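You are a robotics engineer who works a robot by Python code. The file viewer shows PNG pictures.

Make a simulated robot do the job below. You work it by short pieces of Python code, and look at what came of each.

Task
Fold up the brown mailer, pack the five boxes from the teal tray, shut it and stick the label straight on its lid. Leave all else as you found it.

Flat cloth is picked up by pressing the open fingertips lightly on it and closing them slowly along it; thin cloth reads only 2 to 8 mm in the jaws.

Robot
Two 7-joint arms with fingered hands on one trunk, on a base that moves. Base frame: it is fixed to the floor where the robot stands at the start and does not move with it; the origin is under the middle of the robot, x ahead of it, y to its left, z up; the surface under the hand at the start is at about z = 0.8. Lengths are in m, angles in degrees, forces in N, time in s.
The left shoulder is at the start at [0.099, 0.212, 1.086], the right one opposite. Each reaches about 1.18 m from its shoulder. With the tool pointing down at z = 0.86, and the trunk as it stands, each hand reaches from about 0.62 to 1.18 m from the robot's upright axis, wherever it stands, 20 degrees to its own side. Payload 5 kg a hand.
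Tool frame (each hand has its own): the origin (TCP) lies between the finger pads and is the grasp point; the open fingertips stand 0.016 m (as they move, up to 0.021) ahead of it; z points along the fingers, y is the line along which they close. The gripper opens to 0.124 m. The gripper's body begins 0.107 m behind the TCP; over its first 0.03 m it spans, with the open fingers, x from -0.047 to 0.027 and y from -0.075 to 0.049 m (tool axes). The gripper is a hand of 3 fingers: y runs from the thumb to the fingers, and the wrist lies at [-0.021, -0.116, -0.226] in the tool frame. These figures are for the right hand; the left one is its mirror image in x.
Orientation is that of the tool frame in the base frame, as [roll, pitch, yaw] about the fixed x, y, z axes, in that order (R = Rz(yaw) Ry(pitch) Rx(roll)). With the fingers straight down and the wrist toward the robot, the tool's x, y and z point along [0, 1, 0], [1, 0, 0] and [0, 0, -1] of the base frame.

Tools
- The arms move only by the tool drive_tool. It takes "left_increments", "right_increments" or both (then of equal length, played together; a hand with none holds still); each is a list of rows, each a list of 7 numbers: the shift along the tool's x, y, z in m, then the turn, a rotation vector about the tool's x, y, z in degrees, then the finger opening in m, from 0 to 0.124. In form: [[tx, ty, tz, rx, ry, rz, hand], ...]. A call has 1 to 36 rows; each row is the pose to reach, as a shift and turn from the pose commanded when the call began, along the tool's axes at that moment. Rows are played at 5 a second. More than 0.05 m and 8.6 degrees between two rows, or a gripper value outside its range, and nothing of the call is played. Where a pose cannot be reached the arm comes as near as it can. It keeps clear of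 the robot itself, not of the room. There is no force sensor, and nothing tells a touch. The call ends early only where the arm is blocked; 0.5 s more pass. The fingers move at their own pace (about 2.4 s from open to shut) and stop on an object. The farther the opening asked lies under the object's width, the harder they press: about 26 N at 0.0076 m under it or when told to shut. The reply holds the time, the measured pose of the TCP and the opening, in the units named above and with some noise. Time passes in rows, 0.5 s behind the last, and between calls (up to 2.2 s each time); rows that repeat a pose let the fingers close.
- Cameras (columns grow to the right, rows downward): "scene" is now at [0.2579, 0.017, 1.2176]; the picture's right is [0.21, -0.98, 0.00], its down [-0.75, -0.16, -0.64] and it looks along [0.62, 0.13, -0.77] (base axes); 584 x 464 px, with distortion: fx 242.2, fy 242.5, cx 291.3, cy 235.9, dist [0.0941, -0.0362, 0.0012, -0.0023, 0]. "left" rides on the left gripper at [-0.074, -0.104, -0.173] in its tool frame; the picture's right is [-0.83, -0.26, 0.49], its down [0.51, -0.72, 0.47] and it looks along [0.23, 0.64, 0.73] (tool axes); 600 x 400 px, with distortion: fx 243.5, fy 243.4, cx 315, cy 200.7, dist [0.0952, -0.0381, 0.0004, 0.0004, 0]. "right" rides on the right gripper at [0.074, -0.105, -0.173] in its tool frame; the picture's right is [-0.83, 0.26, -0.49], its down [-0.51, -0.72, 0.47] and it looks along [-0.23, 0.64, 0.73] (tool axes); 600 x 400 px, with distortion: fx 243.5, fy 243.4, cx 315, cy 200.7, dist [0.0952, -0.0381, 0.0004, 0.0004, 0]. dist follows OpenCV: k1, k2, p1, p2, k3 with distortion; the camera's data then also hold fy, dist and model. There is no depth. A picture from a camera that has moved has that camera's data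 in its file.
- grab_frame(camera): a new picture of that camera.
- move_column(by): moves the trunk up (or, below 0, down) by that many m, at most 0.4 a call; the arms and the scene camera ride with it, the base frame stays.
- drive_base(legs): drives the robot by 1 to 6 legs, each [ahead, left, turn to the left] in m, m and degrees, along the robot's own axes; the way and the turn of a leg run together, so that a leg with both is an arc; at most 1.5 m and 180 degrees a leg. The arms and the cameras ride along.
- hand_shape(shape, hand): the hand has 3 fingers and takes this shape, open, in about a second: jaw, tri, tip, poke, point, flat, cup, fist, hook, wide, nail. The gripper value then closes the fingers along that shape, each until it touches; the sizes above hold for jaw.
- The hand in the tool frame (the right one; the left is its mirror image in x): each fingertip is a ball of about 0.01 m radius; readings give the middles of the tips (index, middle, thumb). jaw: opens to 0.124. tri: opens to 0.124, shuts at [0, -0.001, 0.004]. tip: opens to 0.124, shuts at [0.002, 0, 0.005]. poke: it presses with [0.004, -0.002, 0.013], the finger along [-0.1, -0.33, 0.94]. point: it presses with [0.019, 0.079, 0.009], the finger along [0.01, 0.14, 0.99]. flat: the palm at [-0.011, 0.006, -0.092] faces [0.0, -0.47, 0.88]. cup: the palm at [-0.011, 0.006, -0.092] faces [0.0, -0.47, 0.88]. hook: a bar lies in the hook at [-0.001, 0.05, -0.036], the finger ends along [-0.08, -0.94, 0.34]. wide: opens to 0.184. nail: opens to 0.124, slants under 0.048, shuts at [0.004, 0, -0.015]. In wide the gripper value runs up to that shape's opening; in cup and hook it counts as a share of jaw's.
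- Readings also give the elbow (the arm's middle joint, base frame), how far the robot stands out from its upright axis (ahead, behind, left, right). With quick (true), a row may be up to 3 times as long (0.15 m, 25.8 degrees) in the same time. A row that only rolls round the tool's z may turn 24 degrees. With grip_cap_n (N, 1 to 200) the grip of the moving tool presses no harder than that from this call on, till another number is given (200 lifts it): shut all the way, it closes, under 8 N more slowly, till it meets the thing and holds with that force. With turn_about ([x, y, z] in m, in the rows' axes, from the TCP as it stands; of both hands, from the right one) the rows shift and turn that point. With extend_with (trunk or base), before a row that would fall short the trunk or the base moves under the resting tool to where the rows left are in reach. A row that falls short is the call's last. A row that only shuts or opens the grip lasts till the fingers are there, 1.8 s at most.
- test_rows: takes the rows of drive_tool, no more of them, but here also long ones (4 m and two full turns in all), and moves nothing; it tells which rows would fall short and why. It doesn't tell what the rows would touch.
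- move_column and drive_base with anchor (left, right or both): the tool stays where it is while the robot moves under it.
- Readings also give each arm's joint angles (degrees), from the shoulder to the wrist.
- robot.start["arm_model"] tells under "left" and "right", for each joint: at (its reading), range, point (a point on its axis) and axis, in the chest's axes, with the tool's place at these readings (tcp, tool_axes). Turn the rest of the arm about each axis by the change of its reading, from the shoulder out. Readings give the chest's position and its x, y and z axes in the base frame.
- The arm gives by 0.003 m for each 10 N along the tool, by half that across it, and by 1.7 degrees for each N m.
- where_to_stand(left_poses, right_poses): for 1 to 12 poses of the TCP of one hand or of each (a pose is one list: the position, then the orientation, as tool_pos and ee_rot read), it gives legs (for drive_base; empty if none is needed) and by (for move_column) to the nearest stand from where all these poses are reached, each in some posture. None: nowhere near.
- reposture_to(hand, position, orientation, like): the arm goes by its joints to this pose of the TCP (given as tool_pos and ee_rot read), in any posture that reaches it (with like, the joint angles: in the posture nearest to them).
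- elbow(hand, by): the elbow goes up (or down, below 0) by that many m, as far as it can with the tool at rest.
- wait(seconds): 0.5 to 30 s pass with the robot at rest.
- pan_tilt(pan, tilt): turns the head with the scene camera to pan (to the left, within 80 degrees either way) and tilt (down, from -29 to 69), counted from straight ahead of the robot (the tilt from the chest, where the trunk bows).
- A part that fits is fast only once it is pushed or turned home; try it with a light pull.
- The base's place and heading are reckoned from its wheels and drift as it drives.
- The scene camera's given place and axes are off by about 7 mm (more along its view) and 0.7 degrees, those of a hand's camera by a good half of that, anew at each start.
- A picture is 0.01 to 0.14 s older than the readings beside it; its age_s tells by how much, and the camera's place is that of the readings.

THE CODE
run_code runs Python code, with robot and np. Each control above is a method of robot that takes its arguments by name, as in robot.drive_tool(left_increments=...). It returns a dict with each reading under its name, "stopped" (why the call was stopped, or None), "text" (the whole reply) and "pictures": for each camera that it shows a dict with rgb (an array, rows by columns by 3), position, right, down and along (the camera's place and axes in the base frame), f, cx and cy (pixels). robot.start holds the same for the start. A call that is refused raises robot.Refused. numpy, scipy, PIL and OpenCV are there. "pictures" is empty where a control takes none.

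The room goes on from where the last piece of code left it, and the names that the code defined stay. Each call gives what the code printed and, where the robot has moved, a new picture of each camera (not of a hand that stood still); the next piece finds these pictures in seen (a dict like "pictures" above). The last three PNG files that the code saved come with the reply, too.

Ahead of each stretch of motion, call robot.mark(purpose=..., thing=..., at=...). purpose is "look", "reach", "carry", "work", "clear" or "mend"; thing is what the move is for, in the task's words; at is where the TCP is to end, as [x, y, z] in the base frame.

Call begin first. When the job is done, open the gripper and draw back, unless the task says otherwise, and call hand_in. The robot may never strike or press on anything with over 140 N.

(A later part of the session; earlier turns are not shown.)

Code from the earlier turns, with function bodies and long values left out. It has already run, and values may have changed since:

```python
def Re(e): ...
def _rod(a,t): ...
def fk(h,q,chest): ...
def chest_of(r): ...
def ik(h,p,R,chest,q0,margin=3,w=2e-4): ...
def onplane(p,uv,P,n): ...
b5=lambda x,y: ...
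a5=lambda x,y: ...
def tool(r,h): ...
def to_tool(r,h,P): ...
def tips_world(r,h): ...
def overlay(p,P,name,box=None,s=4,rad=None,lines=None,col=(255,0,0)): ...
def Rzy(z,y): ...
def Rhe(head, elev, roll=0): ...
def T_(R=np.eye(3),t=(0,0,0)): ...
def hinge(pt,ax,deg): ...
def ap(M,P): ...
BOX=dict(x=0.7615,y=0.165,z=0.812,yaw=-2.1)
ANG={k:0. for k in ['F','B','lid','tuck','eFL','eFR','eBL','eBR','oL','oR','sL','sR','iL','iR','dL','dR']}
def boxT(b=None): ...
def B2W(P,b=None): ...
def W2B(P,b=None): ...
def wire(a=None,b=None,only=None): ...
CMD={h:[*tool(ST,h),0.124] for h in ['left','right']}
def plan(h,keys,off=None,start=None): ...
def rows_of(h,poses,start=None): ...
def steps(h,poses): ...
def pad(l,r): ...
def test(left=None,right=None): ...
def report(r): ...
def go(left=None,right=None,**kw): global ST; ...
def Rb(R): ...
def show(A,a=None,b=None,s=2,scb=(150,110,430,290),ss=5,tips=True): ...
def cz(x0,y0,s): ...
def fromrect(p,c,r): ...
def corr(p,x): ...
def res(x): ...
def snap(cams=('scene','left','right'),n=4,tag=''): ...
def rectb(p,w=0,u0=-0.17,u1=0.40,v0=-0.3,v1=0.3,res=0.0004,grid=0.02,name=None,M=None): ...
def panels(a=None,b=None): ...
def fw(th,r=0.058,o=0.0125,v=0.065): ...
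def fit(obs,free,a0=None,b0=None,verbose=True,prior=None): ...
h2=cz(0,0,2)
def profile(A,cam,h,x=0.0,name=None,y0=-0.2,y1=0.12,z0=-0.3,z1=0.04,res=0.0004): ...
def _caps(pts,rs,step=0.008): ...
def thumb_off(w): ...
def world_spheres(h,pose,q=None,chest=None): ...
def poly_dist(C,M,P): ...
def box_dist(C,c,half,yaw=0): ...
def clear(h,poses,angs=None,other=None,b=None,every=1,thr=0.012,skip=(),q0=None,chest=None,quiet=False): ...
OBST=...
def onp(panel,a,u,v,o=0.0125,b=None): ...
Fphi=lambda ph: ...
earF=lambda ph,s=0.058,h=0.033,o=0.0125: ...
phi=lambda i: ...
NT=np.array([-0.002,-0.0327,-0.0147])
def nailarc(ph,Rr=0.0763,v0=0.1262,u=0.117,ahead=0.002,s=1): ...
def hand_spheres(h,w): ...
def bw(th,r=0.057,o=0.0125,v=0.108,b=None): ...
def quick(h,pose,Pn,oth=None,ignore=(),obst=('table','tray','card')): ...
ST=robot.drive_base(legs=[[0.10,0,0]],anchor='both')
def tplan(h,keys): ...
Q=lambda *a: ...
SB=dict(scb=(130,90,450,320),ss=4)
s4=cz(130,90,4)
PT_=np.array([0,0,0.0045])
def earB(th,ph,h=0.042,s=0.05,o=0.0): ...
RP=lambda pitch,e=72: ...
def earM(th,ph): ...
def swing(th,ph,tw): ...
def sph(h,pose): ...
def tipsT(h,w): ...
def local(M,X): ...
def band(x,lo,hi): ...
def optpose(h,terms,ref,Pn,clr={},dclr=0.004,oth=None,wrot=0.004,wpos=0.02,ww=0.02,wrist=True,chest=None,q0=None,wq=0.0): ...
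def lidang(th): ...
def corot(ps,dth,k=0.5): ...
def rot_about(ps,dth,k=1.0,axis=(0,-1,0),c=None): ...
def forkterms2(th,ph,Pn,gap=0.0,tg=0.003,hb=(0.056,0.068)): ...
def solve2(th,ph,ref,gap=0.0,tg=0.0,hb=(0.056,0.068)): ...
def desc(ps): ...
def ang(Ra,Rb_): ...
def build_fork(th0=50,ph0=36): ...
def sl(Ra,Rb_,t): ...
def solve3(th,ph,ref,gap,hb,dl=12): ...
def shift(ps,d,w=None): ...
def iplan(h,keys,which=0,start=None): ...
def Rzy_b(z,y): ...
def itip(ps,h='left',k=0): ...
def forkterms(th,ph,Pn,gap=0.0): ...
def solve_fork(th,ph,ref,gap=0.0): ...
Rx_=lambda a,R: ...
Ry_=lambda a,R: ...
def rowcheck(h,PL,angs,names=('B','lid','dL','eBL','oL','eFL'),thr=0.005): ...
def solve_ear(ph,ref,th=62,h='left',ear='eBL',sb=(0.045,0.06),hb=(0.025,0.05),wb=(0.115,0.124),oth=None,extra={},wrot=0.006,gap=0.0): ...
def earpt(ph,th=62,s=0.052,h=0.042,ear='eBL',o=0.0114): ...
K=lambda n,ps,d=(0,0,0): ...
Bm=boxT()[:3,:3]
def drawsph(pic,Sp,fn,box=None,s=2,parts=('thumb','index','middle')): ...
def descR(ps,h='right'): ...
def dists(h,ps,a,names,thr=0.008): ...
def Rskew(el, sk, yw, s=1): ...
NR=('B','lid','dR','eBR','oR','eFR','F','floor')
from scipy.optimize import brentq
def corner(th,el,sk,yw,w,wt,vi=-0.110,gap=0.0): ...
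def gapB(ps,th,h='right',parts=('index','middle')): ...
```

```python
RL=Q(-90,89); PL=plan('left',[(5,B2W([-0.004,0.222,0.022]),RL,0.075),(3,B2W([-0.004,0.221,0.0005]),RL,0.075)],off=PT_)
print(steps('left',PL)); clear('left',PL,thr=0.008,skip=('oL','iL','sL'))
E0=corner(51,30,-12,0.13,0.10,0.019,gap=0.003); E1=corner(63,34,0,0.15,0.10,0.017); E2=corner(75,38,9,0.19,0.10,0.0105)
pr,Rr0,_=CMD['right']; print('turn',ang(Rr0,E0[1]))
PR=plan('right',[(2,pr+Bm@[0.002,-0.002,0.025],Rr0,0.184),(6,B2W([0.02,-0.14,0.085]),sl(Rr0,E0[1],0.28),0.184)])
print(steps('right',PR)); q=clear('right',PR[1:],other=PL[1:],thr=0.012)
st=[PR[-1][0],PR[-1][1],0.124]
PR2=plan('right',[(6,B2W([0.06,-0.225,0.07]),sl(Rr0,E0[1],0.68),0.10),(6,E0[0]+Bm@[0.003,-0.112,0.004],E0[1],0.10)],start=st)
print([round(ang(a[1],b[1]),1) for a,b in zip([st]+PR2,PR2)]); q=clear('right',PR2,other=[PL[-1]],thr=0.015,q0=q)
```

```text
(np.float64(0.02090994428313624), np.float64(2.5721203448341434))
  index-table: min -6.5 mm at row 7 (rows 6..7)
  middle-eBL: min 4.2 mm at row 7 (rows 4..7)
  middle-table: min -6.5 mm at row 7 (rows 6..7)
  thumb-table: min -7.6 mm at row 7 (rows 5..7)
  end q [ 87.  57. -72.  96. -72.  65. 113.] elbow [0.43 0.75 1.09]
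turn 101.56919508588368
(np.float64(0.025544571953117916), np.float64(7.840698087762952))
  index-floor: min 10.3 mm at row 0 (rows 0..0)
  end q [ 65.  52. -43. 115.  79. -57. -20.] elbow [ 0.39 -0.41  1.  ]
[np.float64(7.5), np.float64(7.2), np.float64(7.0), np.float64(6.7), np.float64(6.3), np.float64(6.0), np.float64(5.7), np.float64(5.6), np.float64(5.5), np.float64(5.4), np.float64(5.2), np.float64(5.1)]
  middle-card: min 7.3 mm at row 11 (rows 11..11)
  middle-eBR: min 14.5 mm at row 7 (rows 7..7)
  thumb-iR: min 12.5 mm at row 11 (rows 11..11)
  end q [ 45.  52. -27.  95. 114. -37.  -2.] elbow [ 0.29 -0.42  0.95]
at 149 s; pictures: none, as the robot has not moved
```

```python
PL=plan('left',[(5,B2W([-0.012,0.223,0.022]),RL,0.075),(3,B2W([-0.012,0.222,0.0005]),RL,0.075)],off=PT_)
E0=corner(51,30,-8,0.13,0.10,0.021,gap=0.003)
PR=plan('right',[(2,pr+Bm@[0.002,-0.002,0.025],Rr0,0.184),(6,B2W([0.02,-0.14,0.085]),sl(Rr0,E0[1],0.28),0.184)])
st=[PR[-1][0],PR[-1][1],0.124]
PR2=plan('right',[(6,B2W([0.055,-0.225,0.07]),sl(Rr0,E0[1],0.7),0.10),(5,E0[0]+Bm@[0.0,-0.108,0.004],E0[1],0.10)],start=st)
q=clear('right',PR2,other=[PL[-1]],thr=0.015)
robot.mark(purpose='reach',thing='brown mailer: left holds it down, right goes to hold the back wall up',at=[float(x) for x in PR2[-1][0]])
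r=go(left=PL,right=PR)
ST=robot.hand_shape(shape='jaw',hand='right'); CMD['right'][2]=0.124
r=go(right=PR2)
A31=snap(tag='right pre-entry'); show(A31,None,BOX,**SB)
```

```text
middle-card: min 14.9 mm at row 10 (rows 10..10)
  middle-eBR: min 13.2 mm at row 7 (rows 7..7)
  thumb-iR: min 14.5 mm at row 10 (rows 10..10)
  end q [ 43.  52. -26.  98. 108. -32.   5.] elbow [ 0.28 -0.42  0.95]
left pos [0.756  0.398  0.8189] err mm [ 0.8 -1.3 11.2] rot err [1.  0.  0.2] w 0.0762 jaw q [ 88.  58. -73.  98. -73.  65. 115.] elb [0.43 0.76 1.1 ]
right pos [0.7568 0.0349 0.8867] err mm [-0.7 -0.9 -1. ] rot err [ 0.6  0.1 -0.4] w 0.1829 wide q [ 65.  53. -43. 115.  78. -55. -18.] elb [ 0.38 -0.42  1.  ]
t 152.2 stopped None
["left joints allow a turn about the tool's z of: [310.0, -40.0]", "right joints allow a turn about the tool's z of: [160.0, -170.0]"]
left pos [0.7559 0.3983 0.8191] err mm [ 0.7 -1.  11.4] rot err [ 1.  -0.1  0.3] w 0.0778 jaw q [ 88.  58. -73.  98. -73.  65. 115.] elb [0.42 0.76 1.1 ]
right pos [ 0.8155 -0.0653  0.8345] err mm [-1.3 -1.5 -2.5] rot err [ 0.4 -0.1 -0.2] w 0.101 jaw q [ 44.  54. -29.  98. 112. -30.   3.] elb [ 0.29 -0.43  0.95]
t 155.9 stopped None
["right joints allow a turn about the tool's z of: [190.0, -170.0]"]
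at 156 s; pictures: scene, right, left, a.png, b.png, c.png
```

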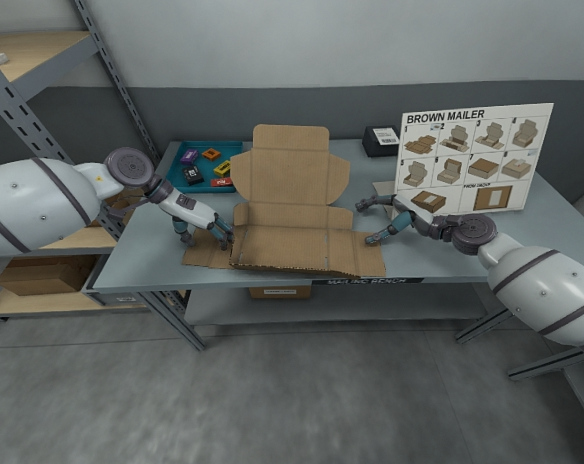

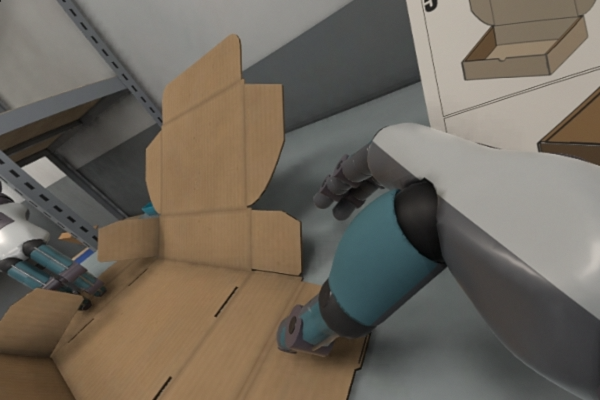

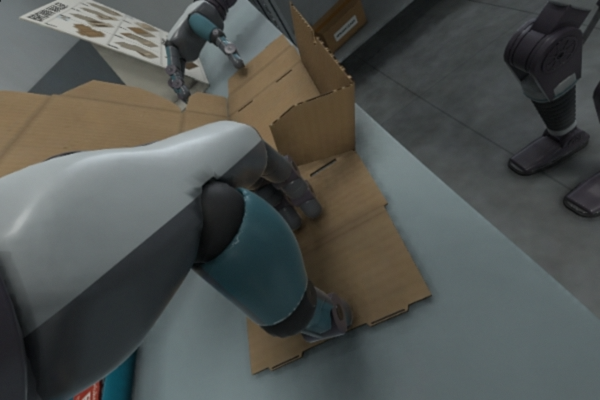

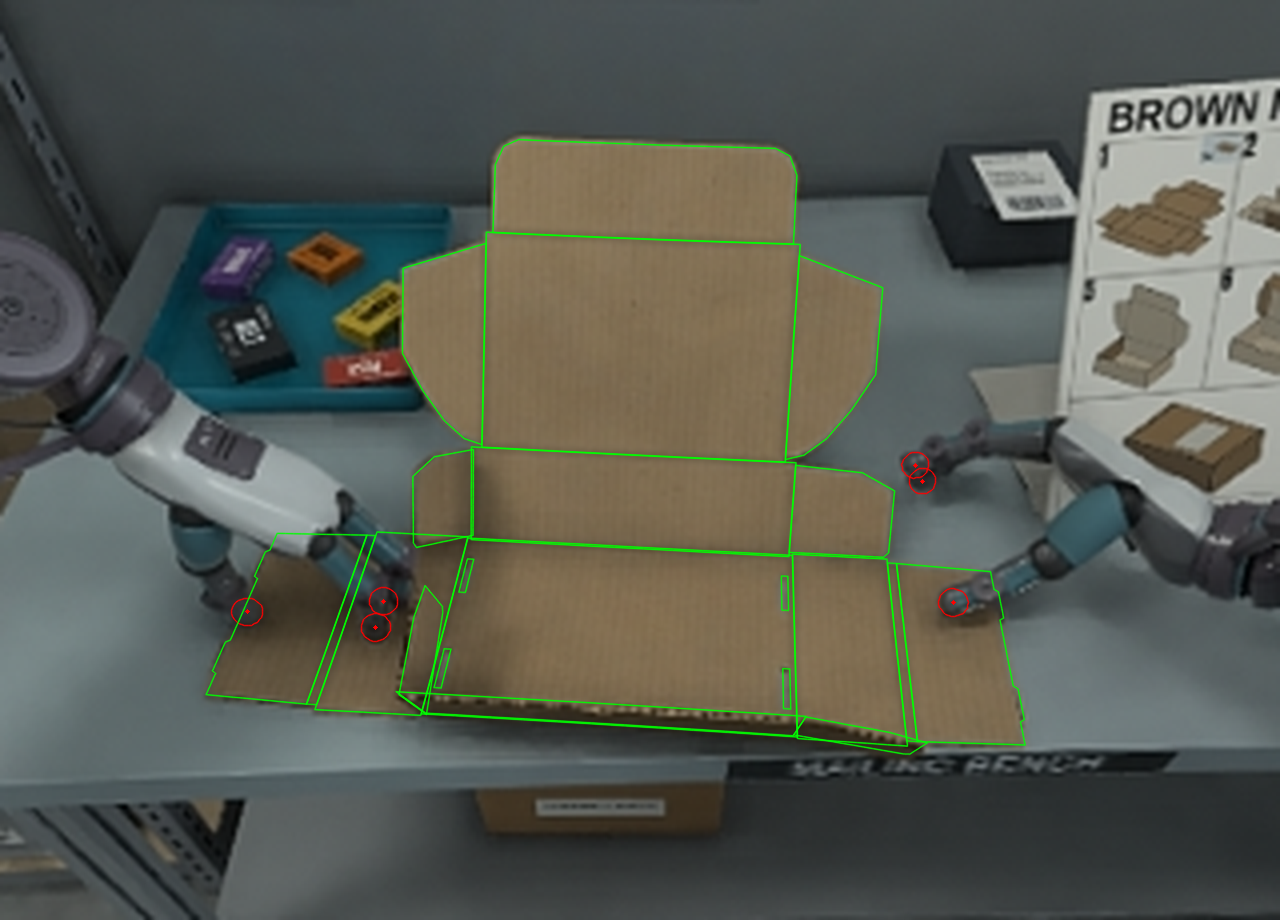

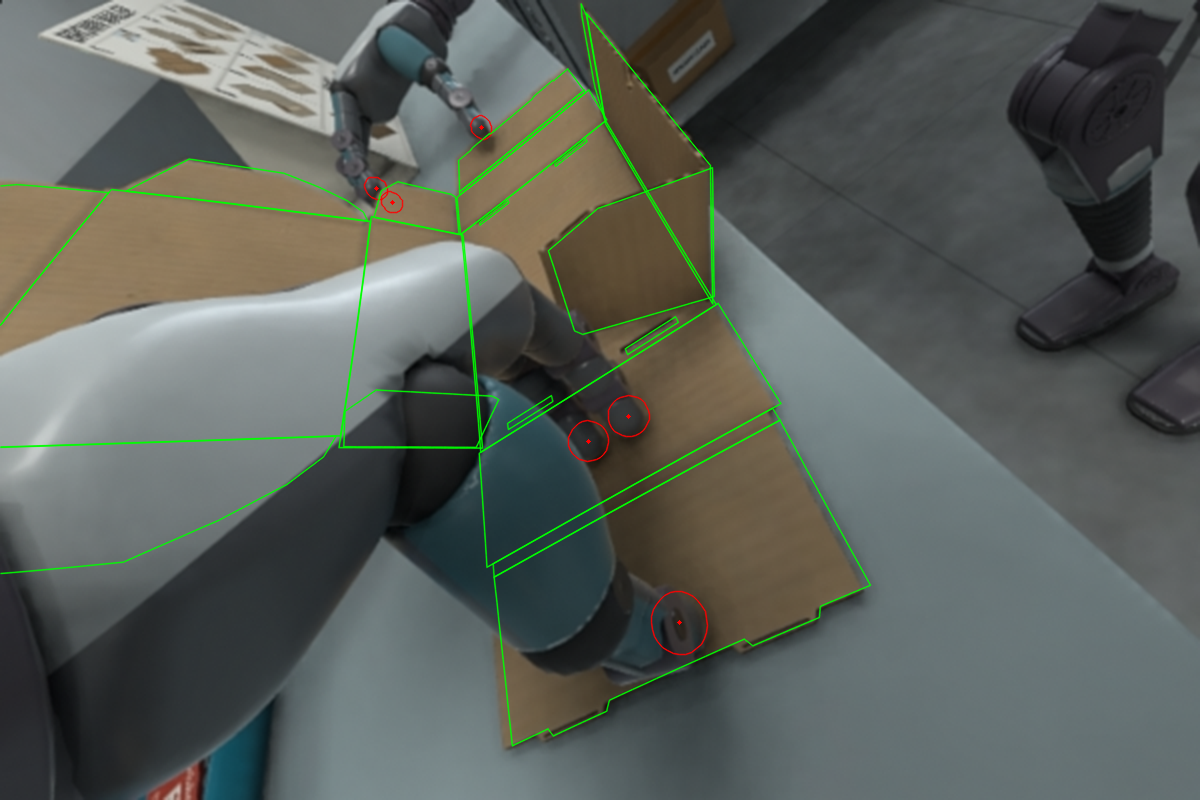

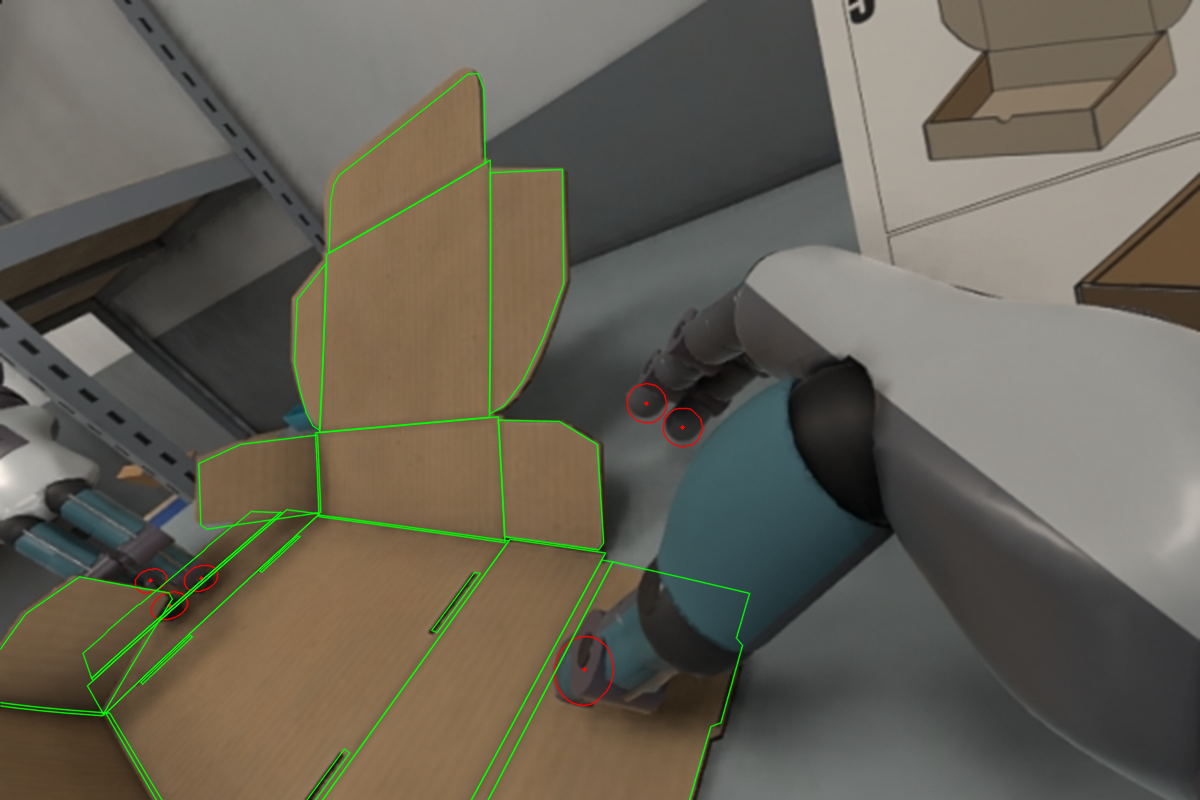

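```python
CMD['right'][0]=CMD['right'][0]+np.array([-0.001,-0.0012,-0.0018]); CMD['left'][0]=CMD['left'][0]+np.array([-0.001,0.0003,-0.0016])
E0=corner(51,30,-8,0.13,0.10,0.019,vi=-0.109,gap=0.002); E1=corner(63,34,0,0.15,0.10,0.018,vi=-0.108); E2=corner(74,38,9,0.2,0.10,0.0135,vi=-0.107)
PR=plan('right',[(3,E0[0]+Bm@[0.0,-0.055,0.0],E0[1],0.10),(3,E0[0],E0[1],0.10),(3,E1[0],E1[1],0.10),(3,E2[0],E2[1],0.10),(2,E2[0]+Bm@[-0.001,0,-0.009],E2[1],0.10)])
print(steps('right',PR)); q=clear('right',PR,thr=0.01,skip=('B','lid','dR','eBR'))
robot.mark(purpose='work',thing='brown mailer: hold the back wall up and the floor down',at=[float(x) for x in PR[-1][0]])
r=go(right=PR)
print(W2B(tips_world(ST,'right')).round(4),ST['right_fingertips'])
A32=snap(tag='corner hold'); show(A32,dict(B=75,eBR=35),BOX,**SB)
```

```text
(np.float64(0.021169574717269452), np.float64(4.486902649185319))
  middle-table: min 7.7 mm at row 13 (rows 13..13)
  thumb-floor: min -6.0 mm at row 13 (rows 5..13)
  thumb-iR: min 9.6 mm at row 1 (rows 1..1)
  thumb-oR: min 8.5 mm at row 4 (rows 1..6)
  thumb-sR: min 9.1 mm at row 1 (rows 1..1)
  thumb-table: min -3.3 mm at row 13 (rows 9..13)
  end q [ 34.  35. -24. 116.  27. -36.  65.] elbow [ 0.25 -0.31  0.84]
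left pos [0.7558 0.4004 0.8187] err mm [ 1.6  0.8 12.6] rot err [0.8 0.1 0.4] w 0.073 jaw q [ 88.  58. -73.  98. -73.  65. 115.] elb [0.42 0.76 1.1 ]
right pos [0.8025 0.0628 0.8281] err mm [ 0.8 -2.6  7. ] rot err [ 1.   0.6 -0.2] w 0.0986 jaw q [ 36.  38. -26. 116.  26. -35.  70.] elb [ 0.26 -0.33  0.85]
t 159.2 stopped None
["right joints allow a turn about the tool's z of: [130.0, -320.0]"]
[[ 0.1226 -0.1107  0.0415]
 [ 0.1224 -0.1255  0.0217]
 [ 0.0045 -0.0946  0.0137]] [[0.009, 0.0613, 0.0039], [-0.0157, 0.0598, 0.0043], [0.0028, -0.0609, 0.0043]]
at 159 s; pictures: scene, right, left, a.png, b.png, c.png
```

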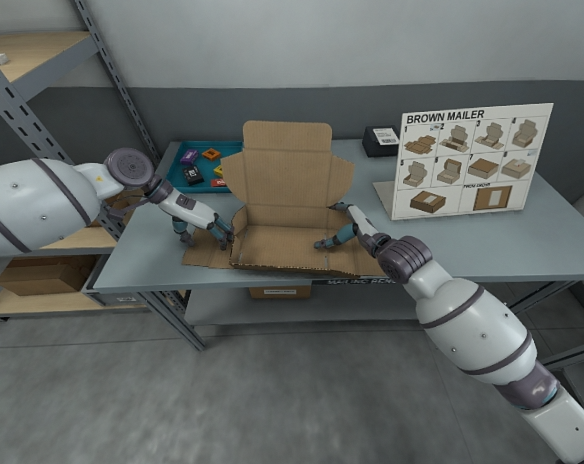

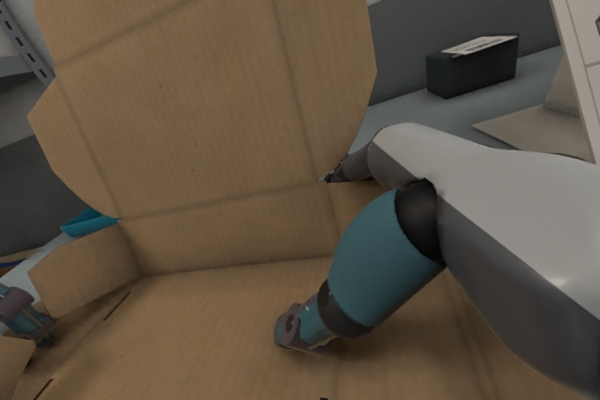

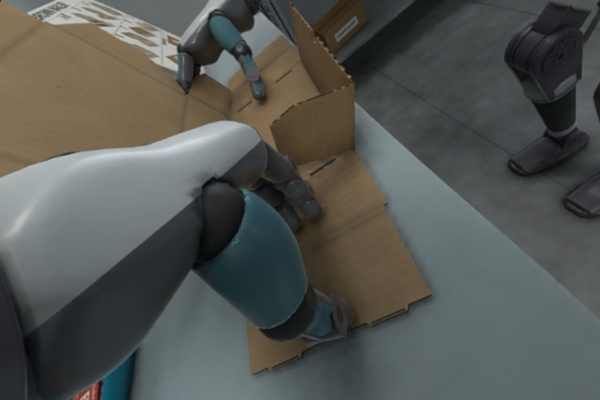

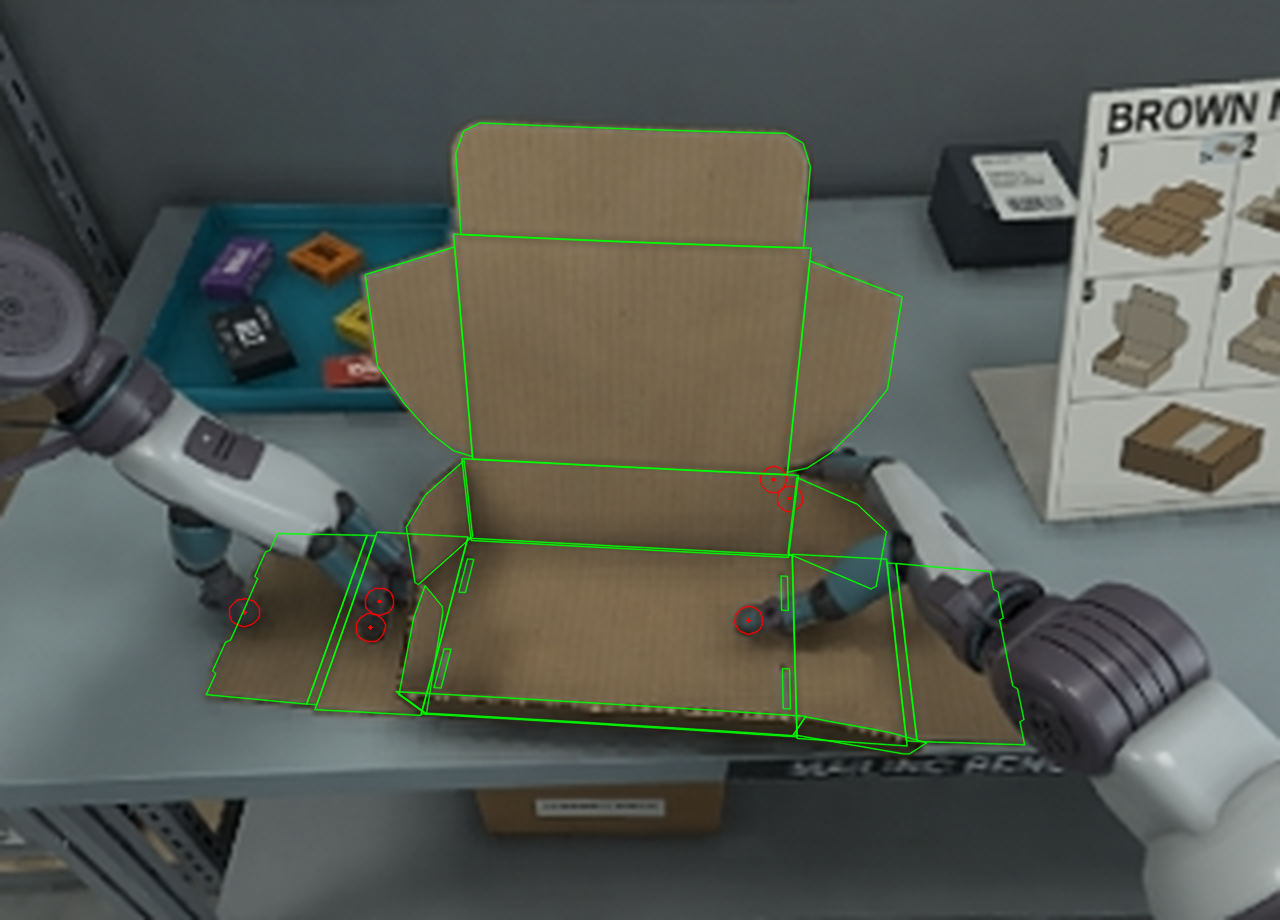

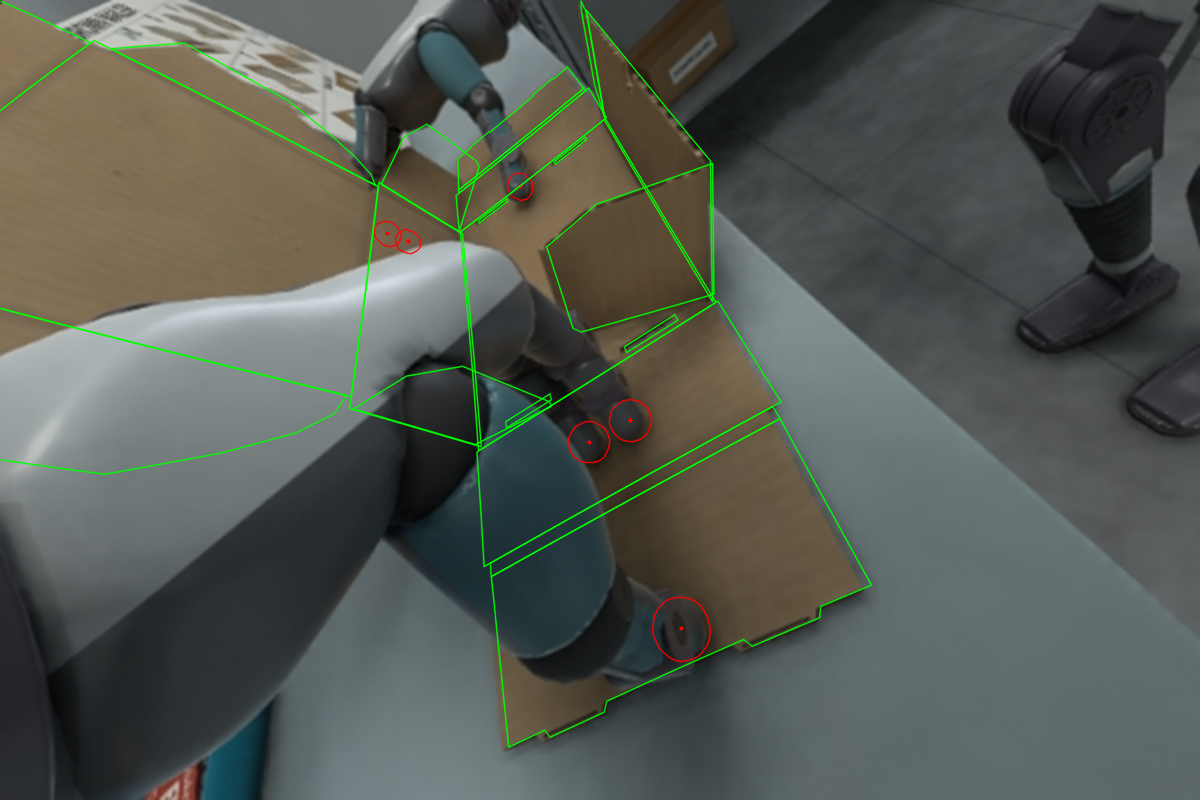

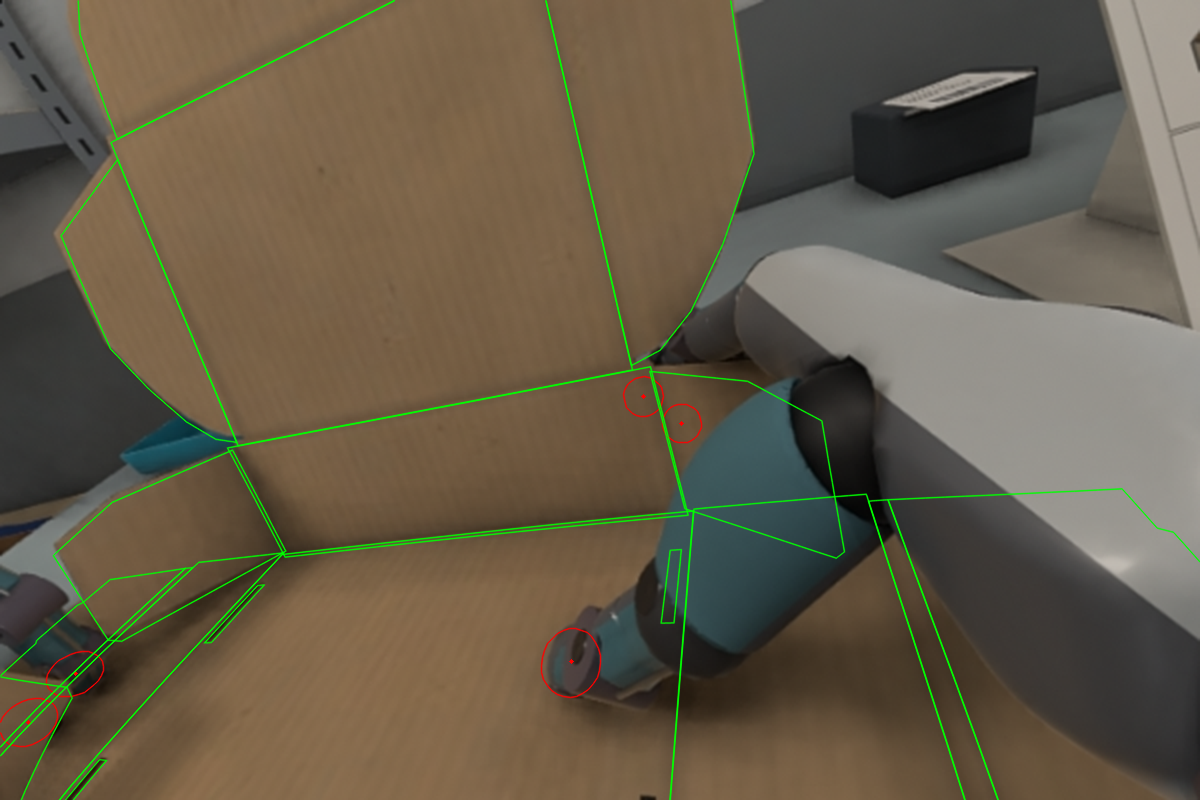

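```python
ANG.update(B=75.0,eBR=25.0)
Rn=Q(-90,81)
PL=plan('left',[(2,CMD['left'][0]+Bm@[0,0.004,0.024],None,0.08),(3,B2W([-0.004,0.262,0.05]),Rn,0.10)])
robot.mark(purpose='reach',thing='brown mailer: edge of the left side flap',at=[float(x) for x in B2W([0,0.2625,0.013])])
r=go(left=PL)
ST=robot.hand_shape(shape='nail',hand='left'); CMD['left'][2]=0.124
PL=plan('left',[(7,B2W([0,0.297,0.018]),Rn,0.046),(3,B2W([0,0.296,0.004]),Rn,0.046)],off=NT)
r=go(left=PL)
print(W2B(tips_world(ST,'left')).round(4),ST['left_fingertips'])
A33=snap(tag='nail at left flap'); show(A33,None,BOX,**SB)
```

```text
left pos [0.766  0.4403 0.8547] err mm [-0.5  1.9  2. ] rot err [-0.2  0.1  0.2] w 0.0992 jaw q [ 86.  61. -68.  93. -60.  68. 104.] elb [0.4  0.78 1.11]
right pos [0.8043 0.0671 0.8274] err mm [2.6 1.7 6.3] rot err [ 1.2  1.  -0.1] w 0.1032 jaw q [ 36.  38. -26. 116.  26. -35.  70.] elb [ 0.27 -0.33  0.85]
t 160.8 stopped None
["left joints allow a turn about the tool's z of: [300.0, -50.0]"]
left pos [0.7746 0.4374 0.7983] err mm [2.2 0.  1. ] rot err [0.  0.1 0.1] w 0.0462 nail q [ 84.  59. -70.  89. -61.  66. 100.] elb [0.42 0.76 1.09]
right pos [0.804  0.0655 0.8253] err mm [2.3 0.1 4.2] rot err [ 0.8  0.5 -0.2] w 0.0789 jaw q [ 36.  37. -26. 116.  26. -35.  70.] elb [ 0.26 -0.33  0.85]
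t 164.3 stopped None
["left joints allow a turn about the tool's z of: [290.0, -50.0]"]
[[0.0009 0.2328 0.0155]
 [0.0173 0.2747 0.0514]
 [0.0004 0.2974 0.0074]] [[-0.0034, 0.0316, -0.0151], [0.013, -0.0042, -0.0572], [-0.0037, -0.0335, -0.0172]]
at 164 s; pictures: scene, right, left, a.png, b.png, c.png
```

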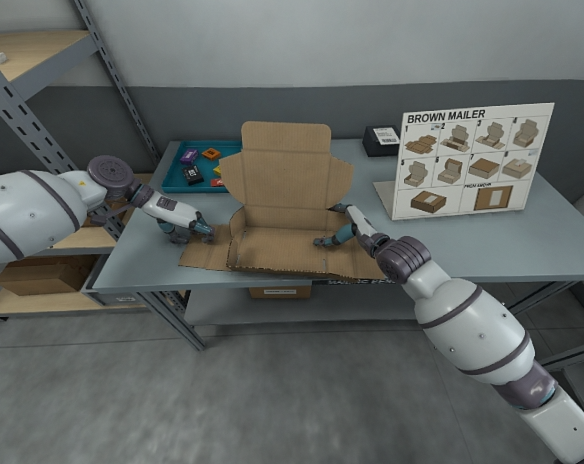

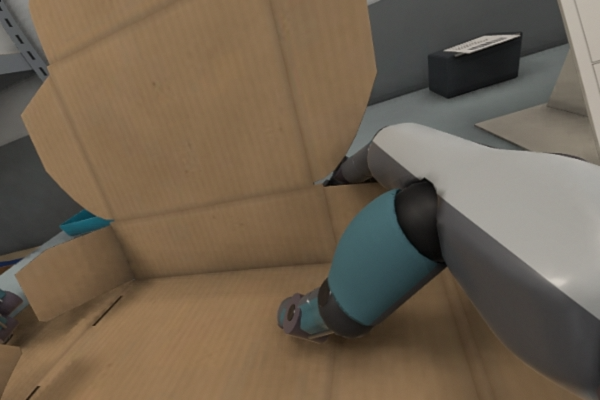

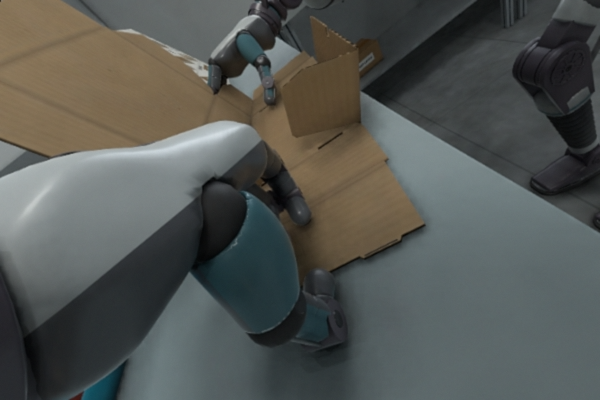

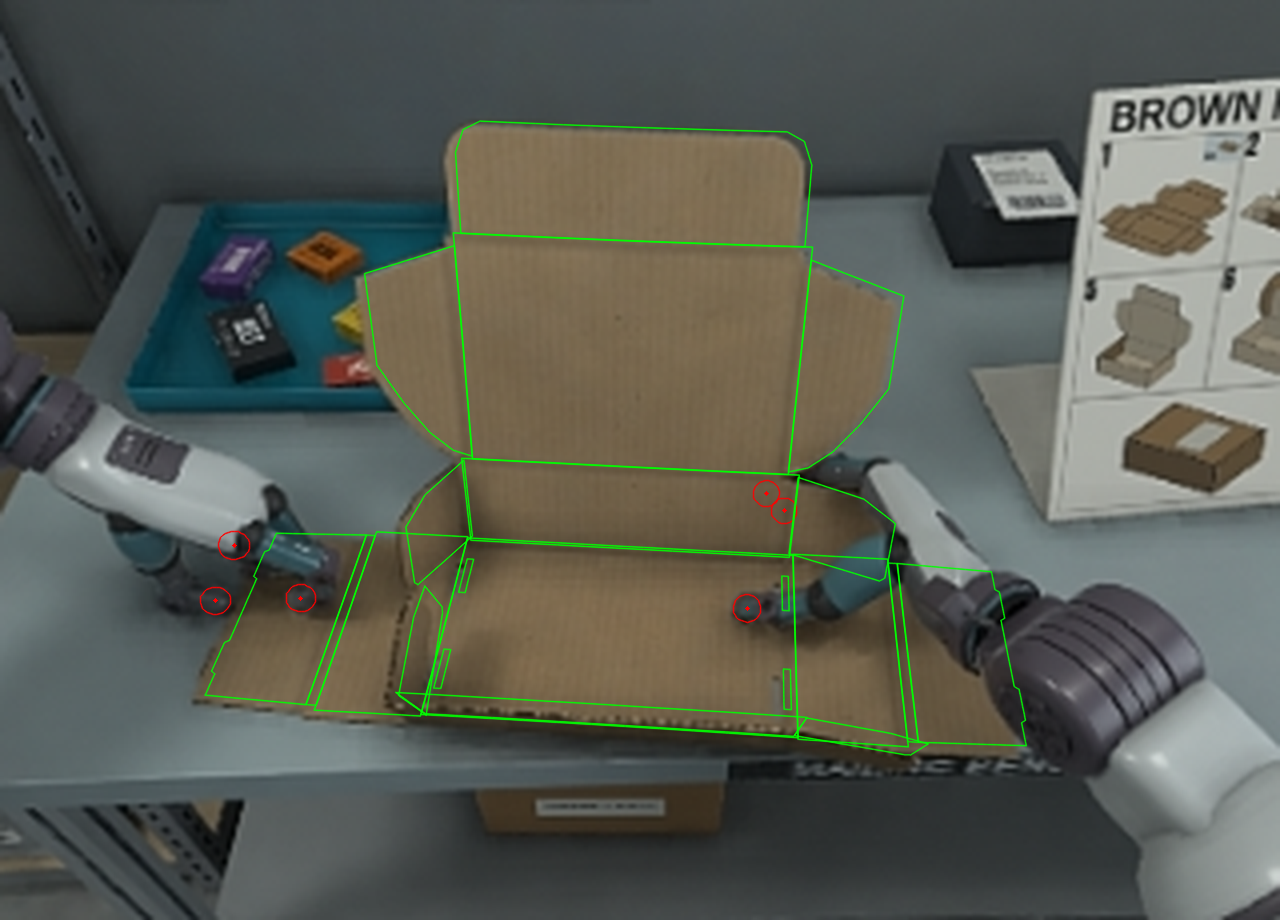

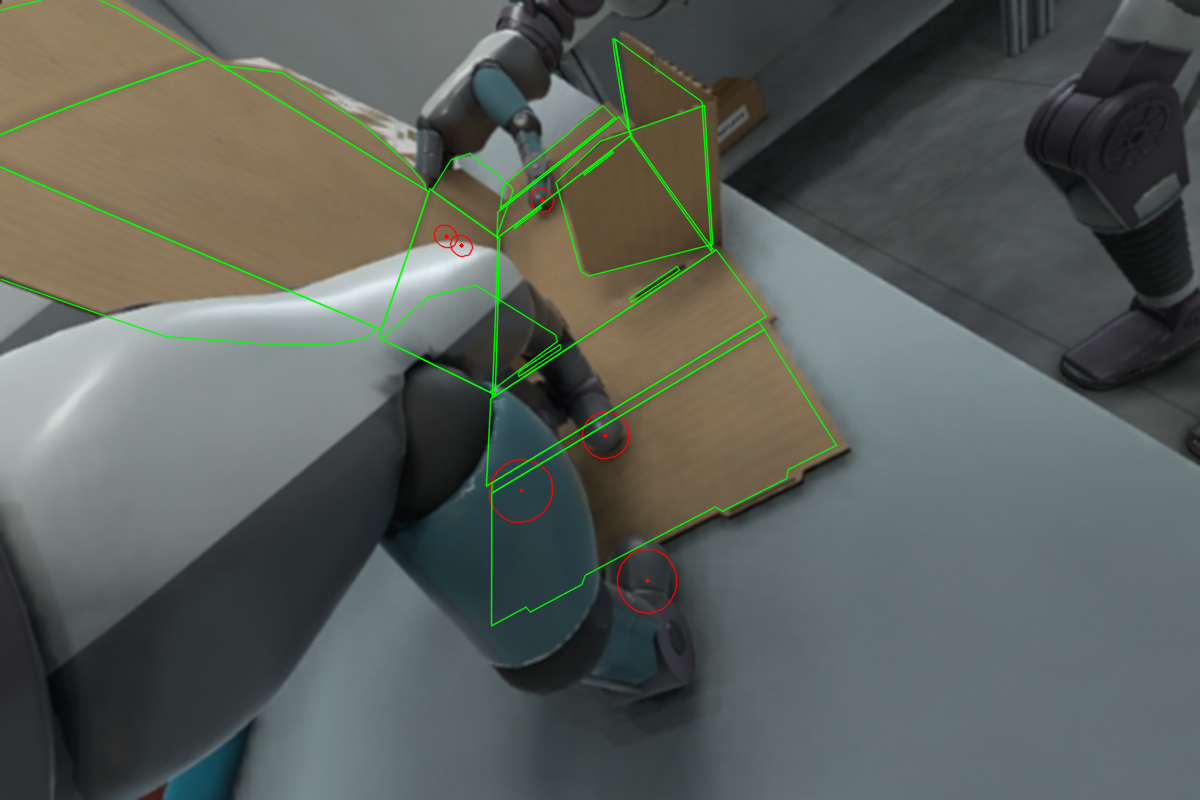

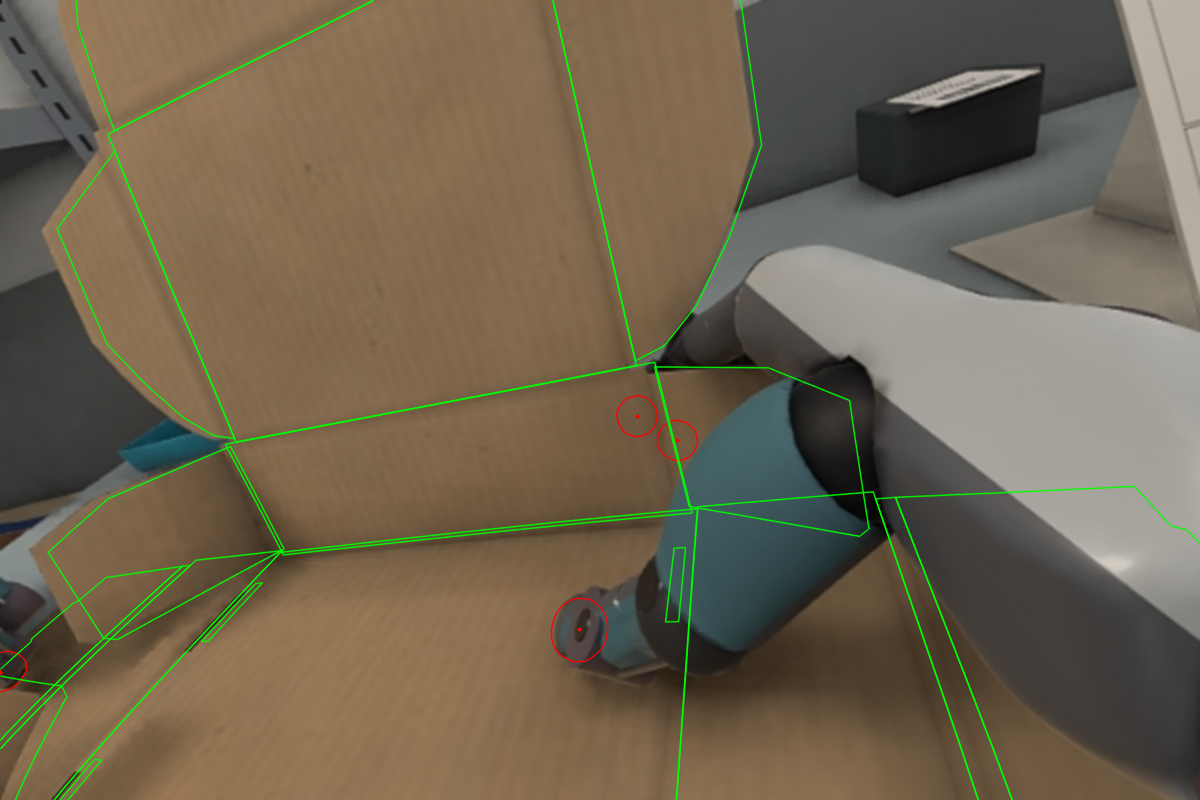

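```python
A=A33
obs=[(A['scene'],'iL',(-.0757,.2793),s4(198,702)),(A['scene'],'lid',(.315,.118),s4(446,237)),(A['scene'],'lid',(.315,-.118),s4(803,252)),(A['scene'],'dL',(.286,.181),s4(356,276)),(A['scene'],'dR',(.286,-.181),s4(896,302)),
(A['left'],'iL',(-.0757,.2793),h2(848,447)),(A['left'],'oL',(-.083,.202),h2(774,318)),(A['left'],'floor',(-.0433,.1225),h2(660,280)),(A['left'],'F',(-.155,.1262),h2(718,103)),(A['left'],'F',(-.155,-.1262),h2(622,35)),(A['left'],'iL',(-.029,.2793),h2(720,510)),
(A['right'],'floor',(.0433,.1225),h2(214,621)),(A['right'],'dL',(.286,.181),h2(43,231)),(A['right'],'lid',(.315,.118),h2(103,135)),(A['right'],'B',(.155,-.1262),h2(648,374)),(A['right'],'B',(.153,.1262),h2(219,448)),(A['right'],'eBL',(.137,.2025),h2(31,550))]
a,b=fit(obs,['x','y','yaw','F','B','lid','eBL'],ANG,BOX)
for h in ('left','right'): print(W2B(tips_world(ST,h),b).round(4))
print(ST['right_fingertips'])
overlay(A['left'],tips_world(ST,'left'),'b.png',(270,220,390,330),9,0.01,lines=wire(a,b))
overlay(A['scene'],None,'a.png',(165,200,255,280),12,0.01,lines=wire(a,b))
```

```text
{'x': (np.float64(0.7448), np.float64(1.1)), 'y': (np.float64(0.1805), np.float64(0.5)), 'yaw': (np.float64(-5.0587), np.float64(0.2)), 'F': (np.float64(66.5), np.float64(1.1)), 'B': (np.float64(74.3), np.float64(1.0)), 'lid': (np.float64(-4.0), np.float64(1.7)), 'eBL': (np.float64(60.6), np.float64(6.2))}
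res [1.1 0.8 1.5 0.9 1.2 1.  1.2 1.5 3.6 1.  2.2 4.9 2.6 3.  2.8 1.6 2.7]
[[0.0039 0.2297 0.0155]
 [0.0201 0.2718 0.0514]
 [0.0031 0.2943 0.0074]]
[[ 0.1182 -0.1075  0.0352]
 [ 0.1189 -0.1232  0.0165]
 [ 0.0211 -0.0959  0.0131]]
[[0.0083, 0.0497, 0.0055], [-0.0161, 0.0492, 0.0048], [0.0035, -0.0504, 0.0046]]
at 164 s; pictures: b.png, a.png
```

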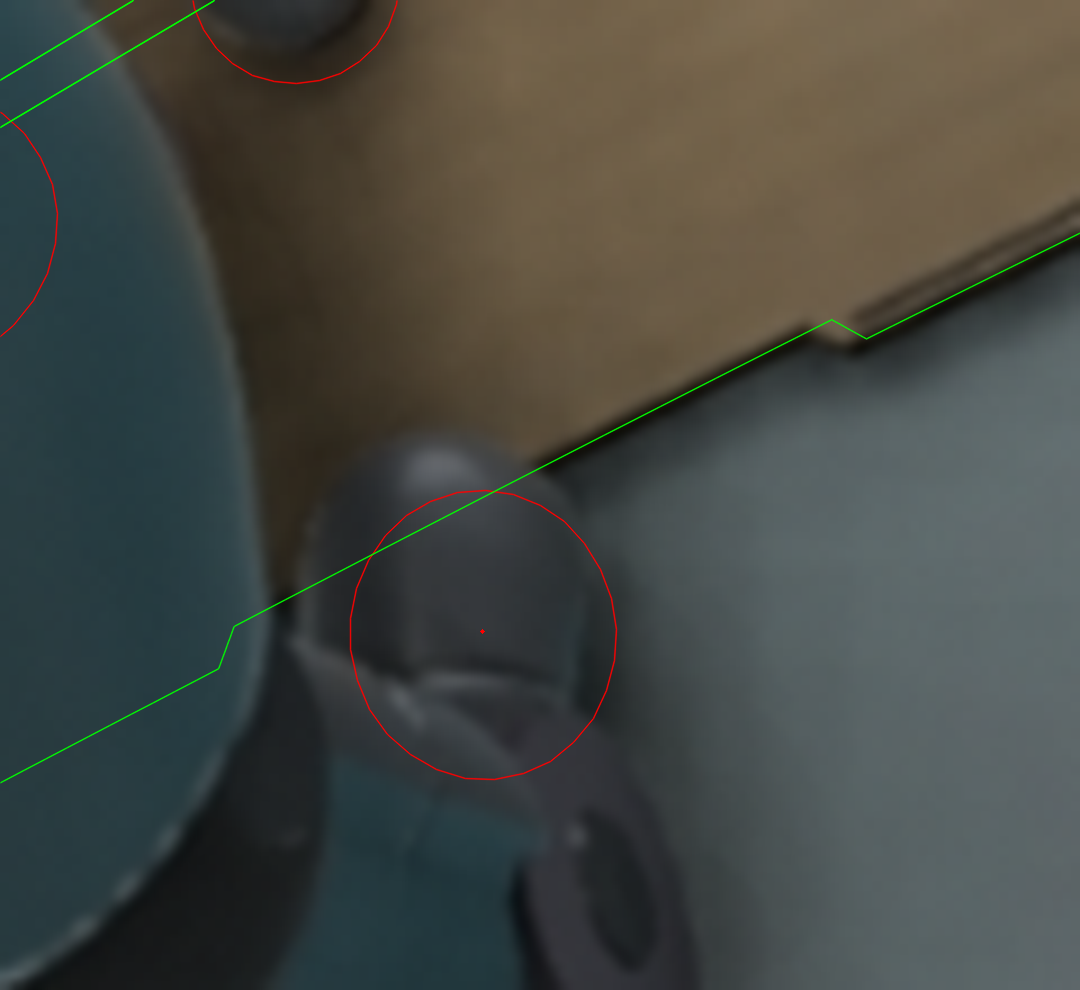

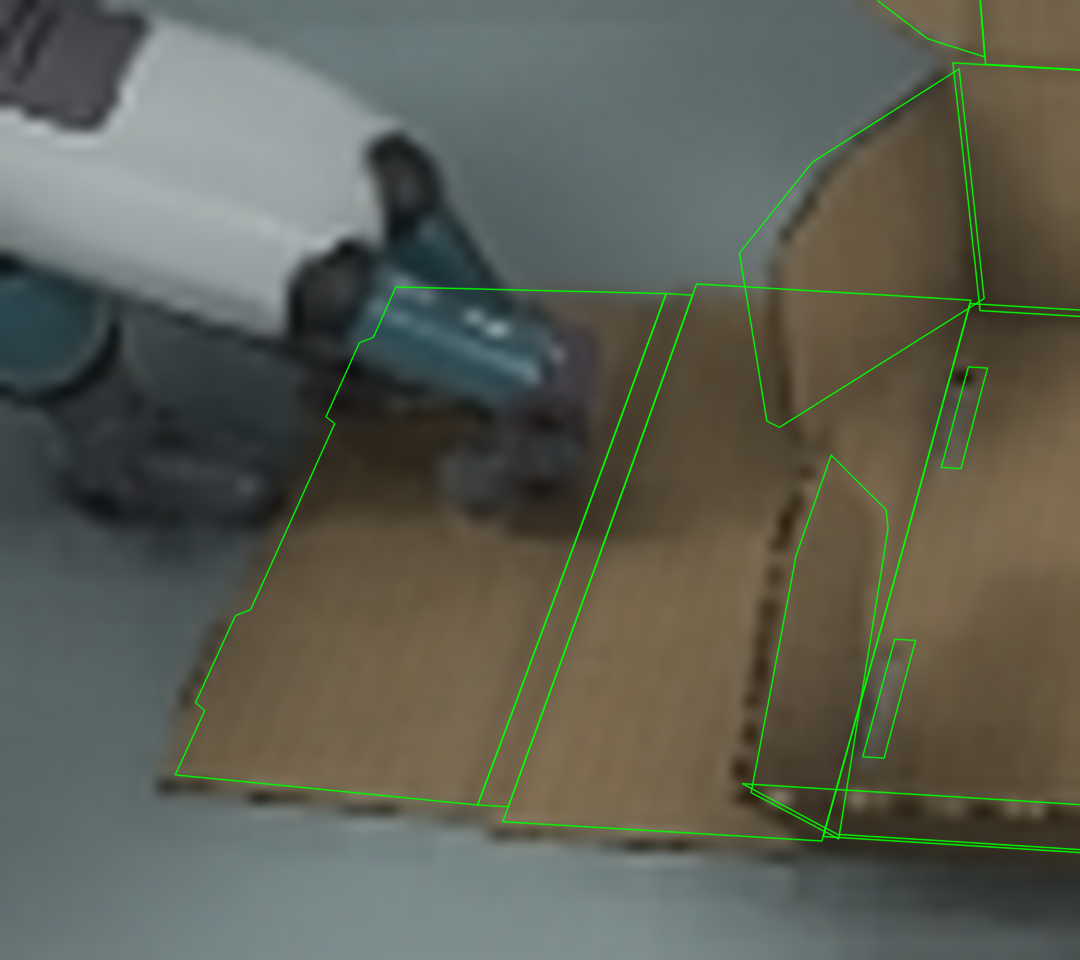

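```python
a2,b2=fit(obs,['x','y','yaw','z','roll','pitch','F','B','lid'],dict(ANG,eBL=70),BOX)
A=snap(tag='again')
import PIL
d=np.abs(A['left']['rgb'].astype(float)-A33['left']['rgb']).mean(); print('diff',d)
overlay(A['right'],None,'c.png',(0,150,330,400),4,0.01,lines=wire(a2,b2))
overlay(A['left'],None,'b.png',(250,0,450,300),4,0.01,lines=wire(a2,b2))
```

```text
{'x': (np.float64(0.745), np.float64(1.1)), 'y': (np.float64(0.1821), np.float64(0.9)), 'yaw': (np.float64(-5.0037), np.float64(0.2)), 'z': (np.float64(0.8023), np.float64(0.7)), 'roll': (np.float64(0.5887), np.float64(0.3)), 'pitch': (np.float64(0.1086), np.float64(0.5)), 'F': (np.float64(66.3), np.float64(1.4)), 'B': (np.float64(73.4), np.float64(0.7)), 'lid': (np.float64(-3.0), np.float64(1.1))}
res [1.8 1.2 1.5 1.2 1.  1.3 1.8 1.6 4.7 1.3 1.8 3.6 3.4 1.5 1.4 0.8 1.7]
diff 1.8027555555555557
at 164 s; pictures: c.png, b.png
```

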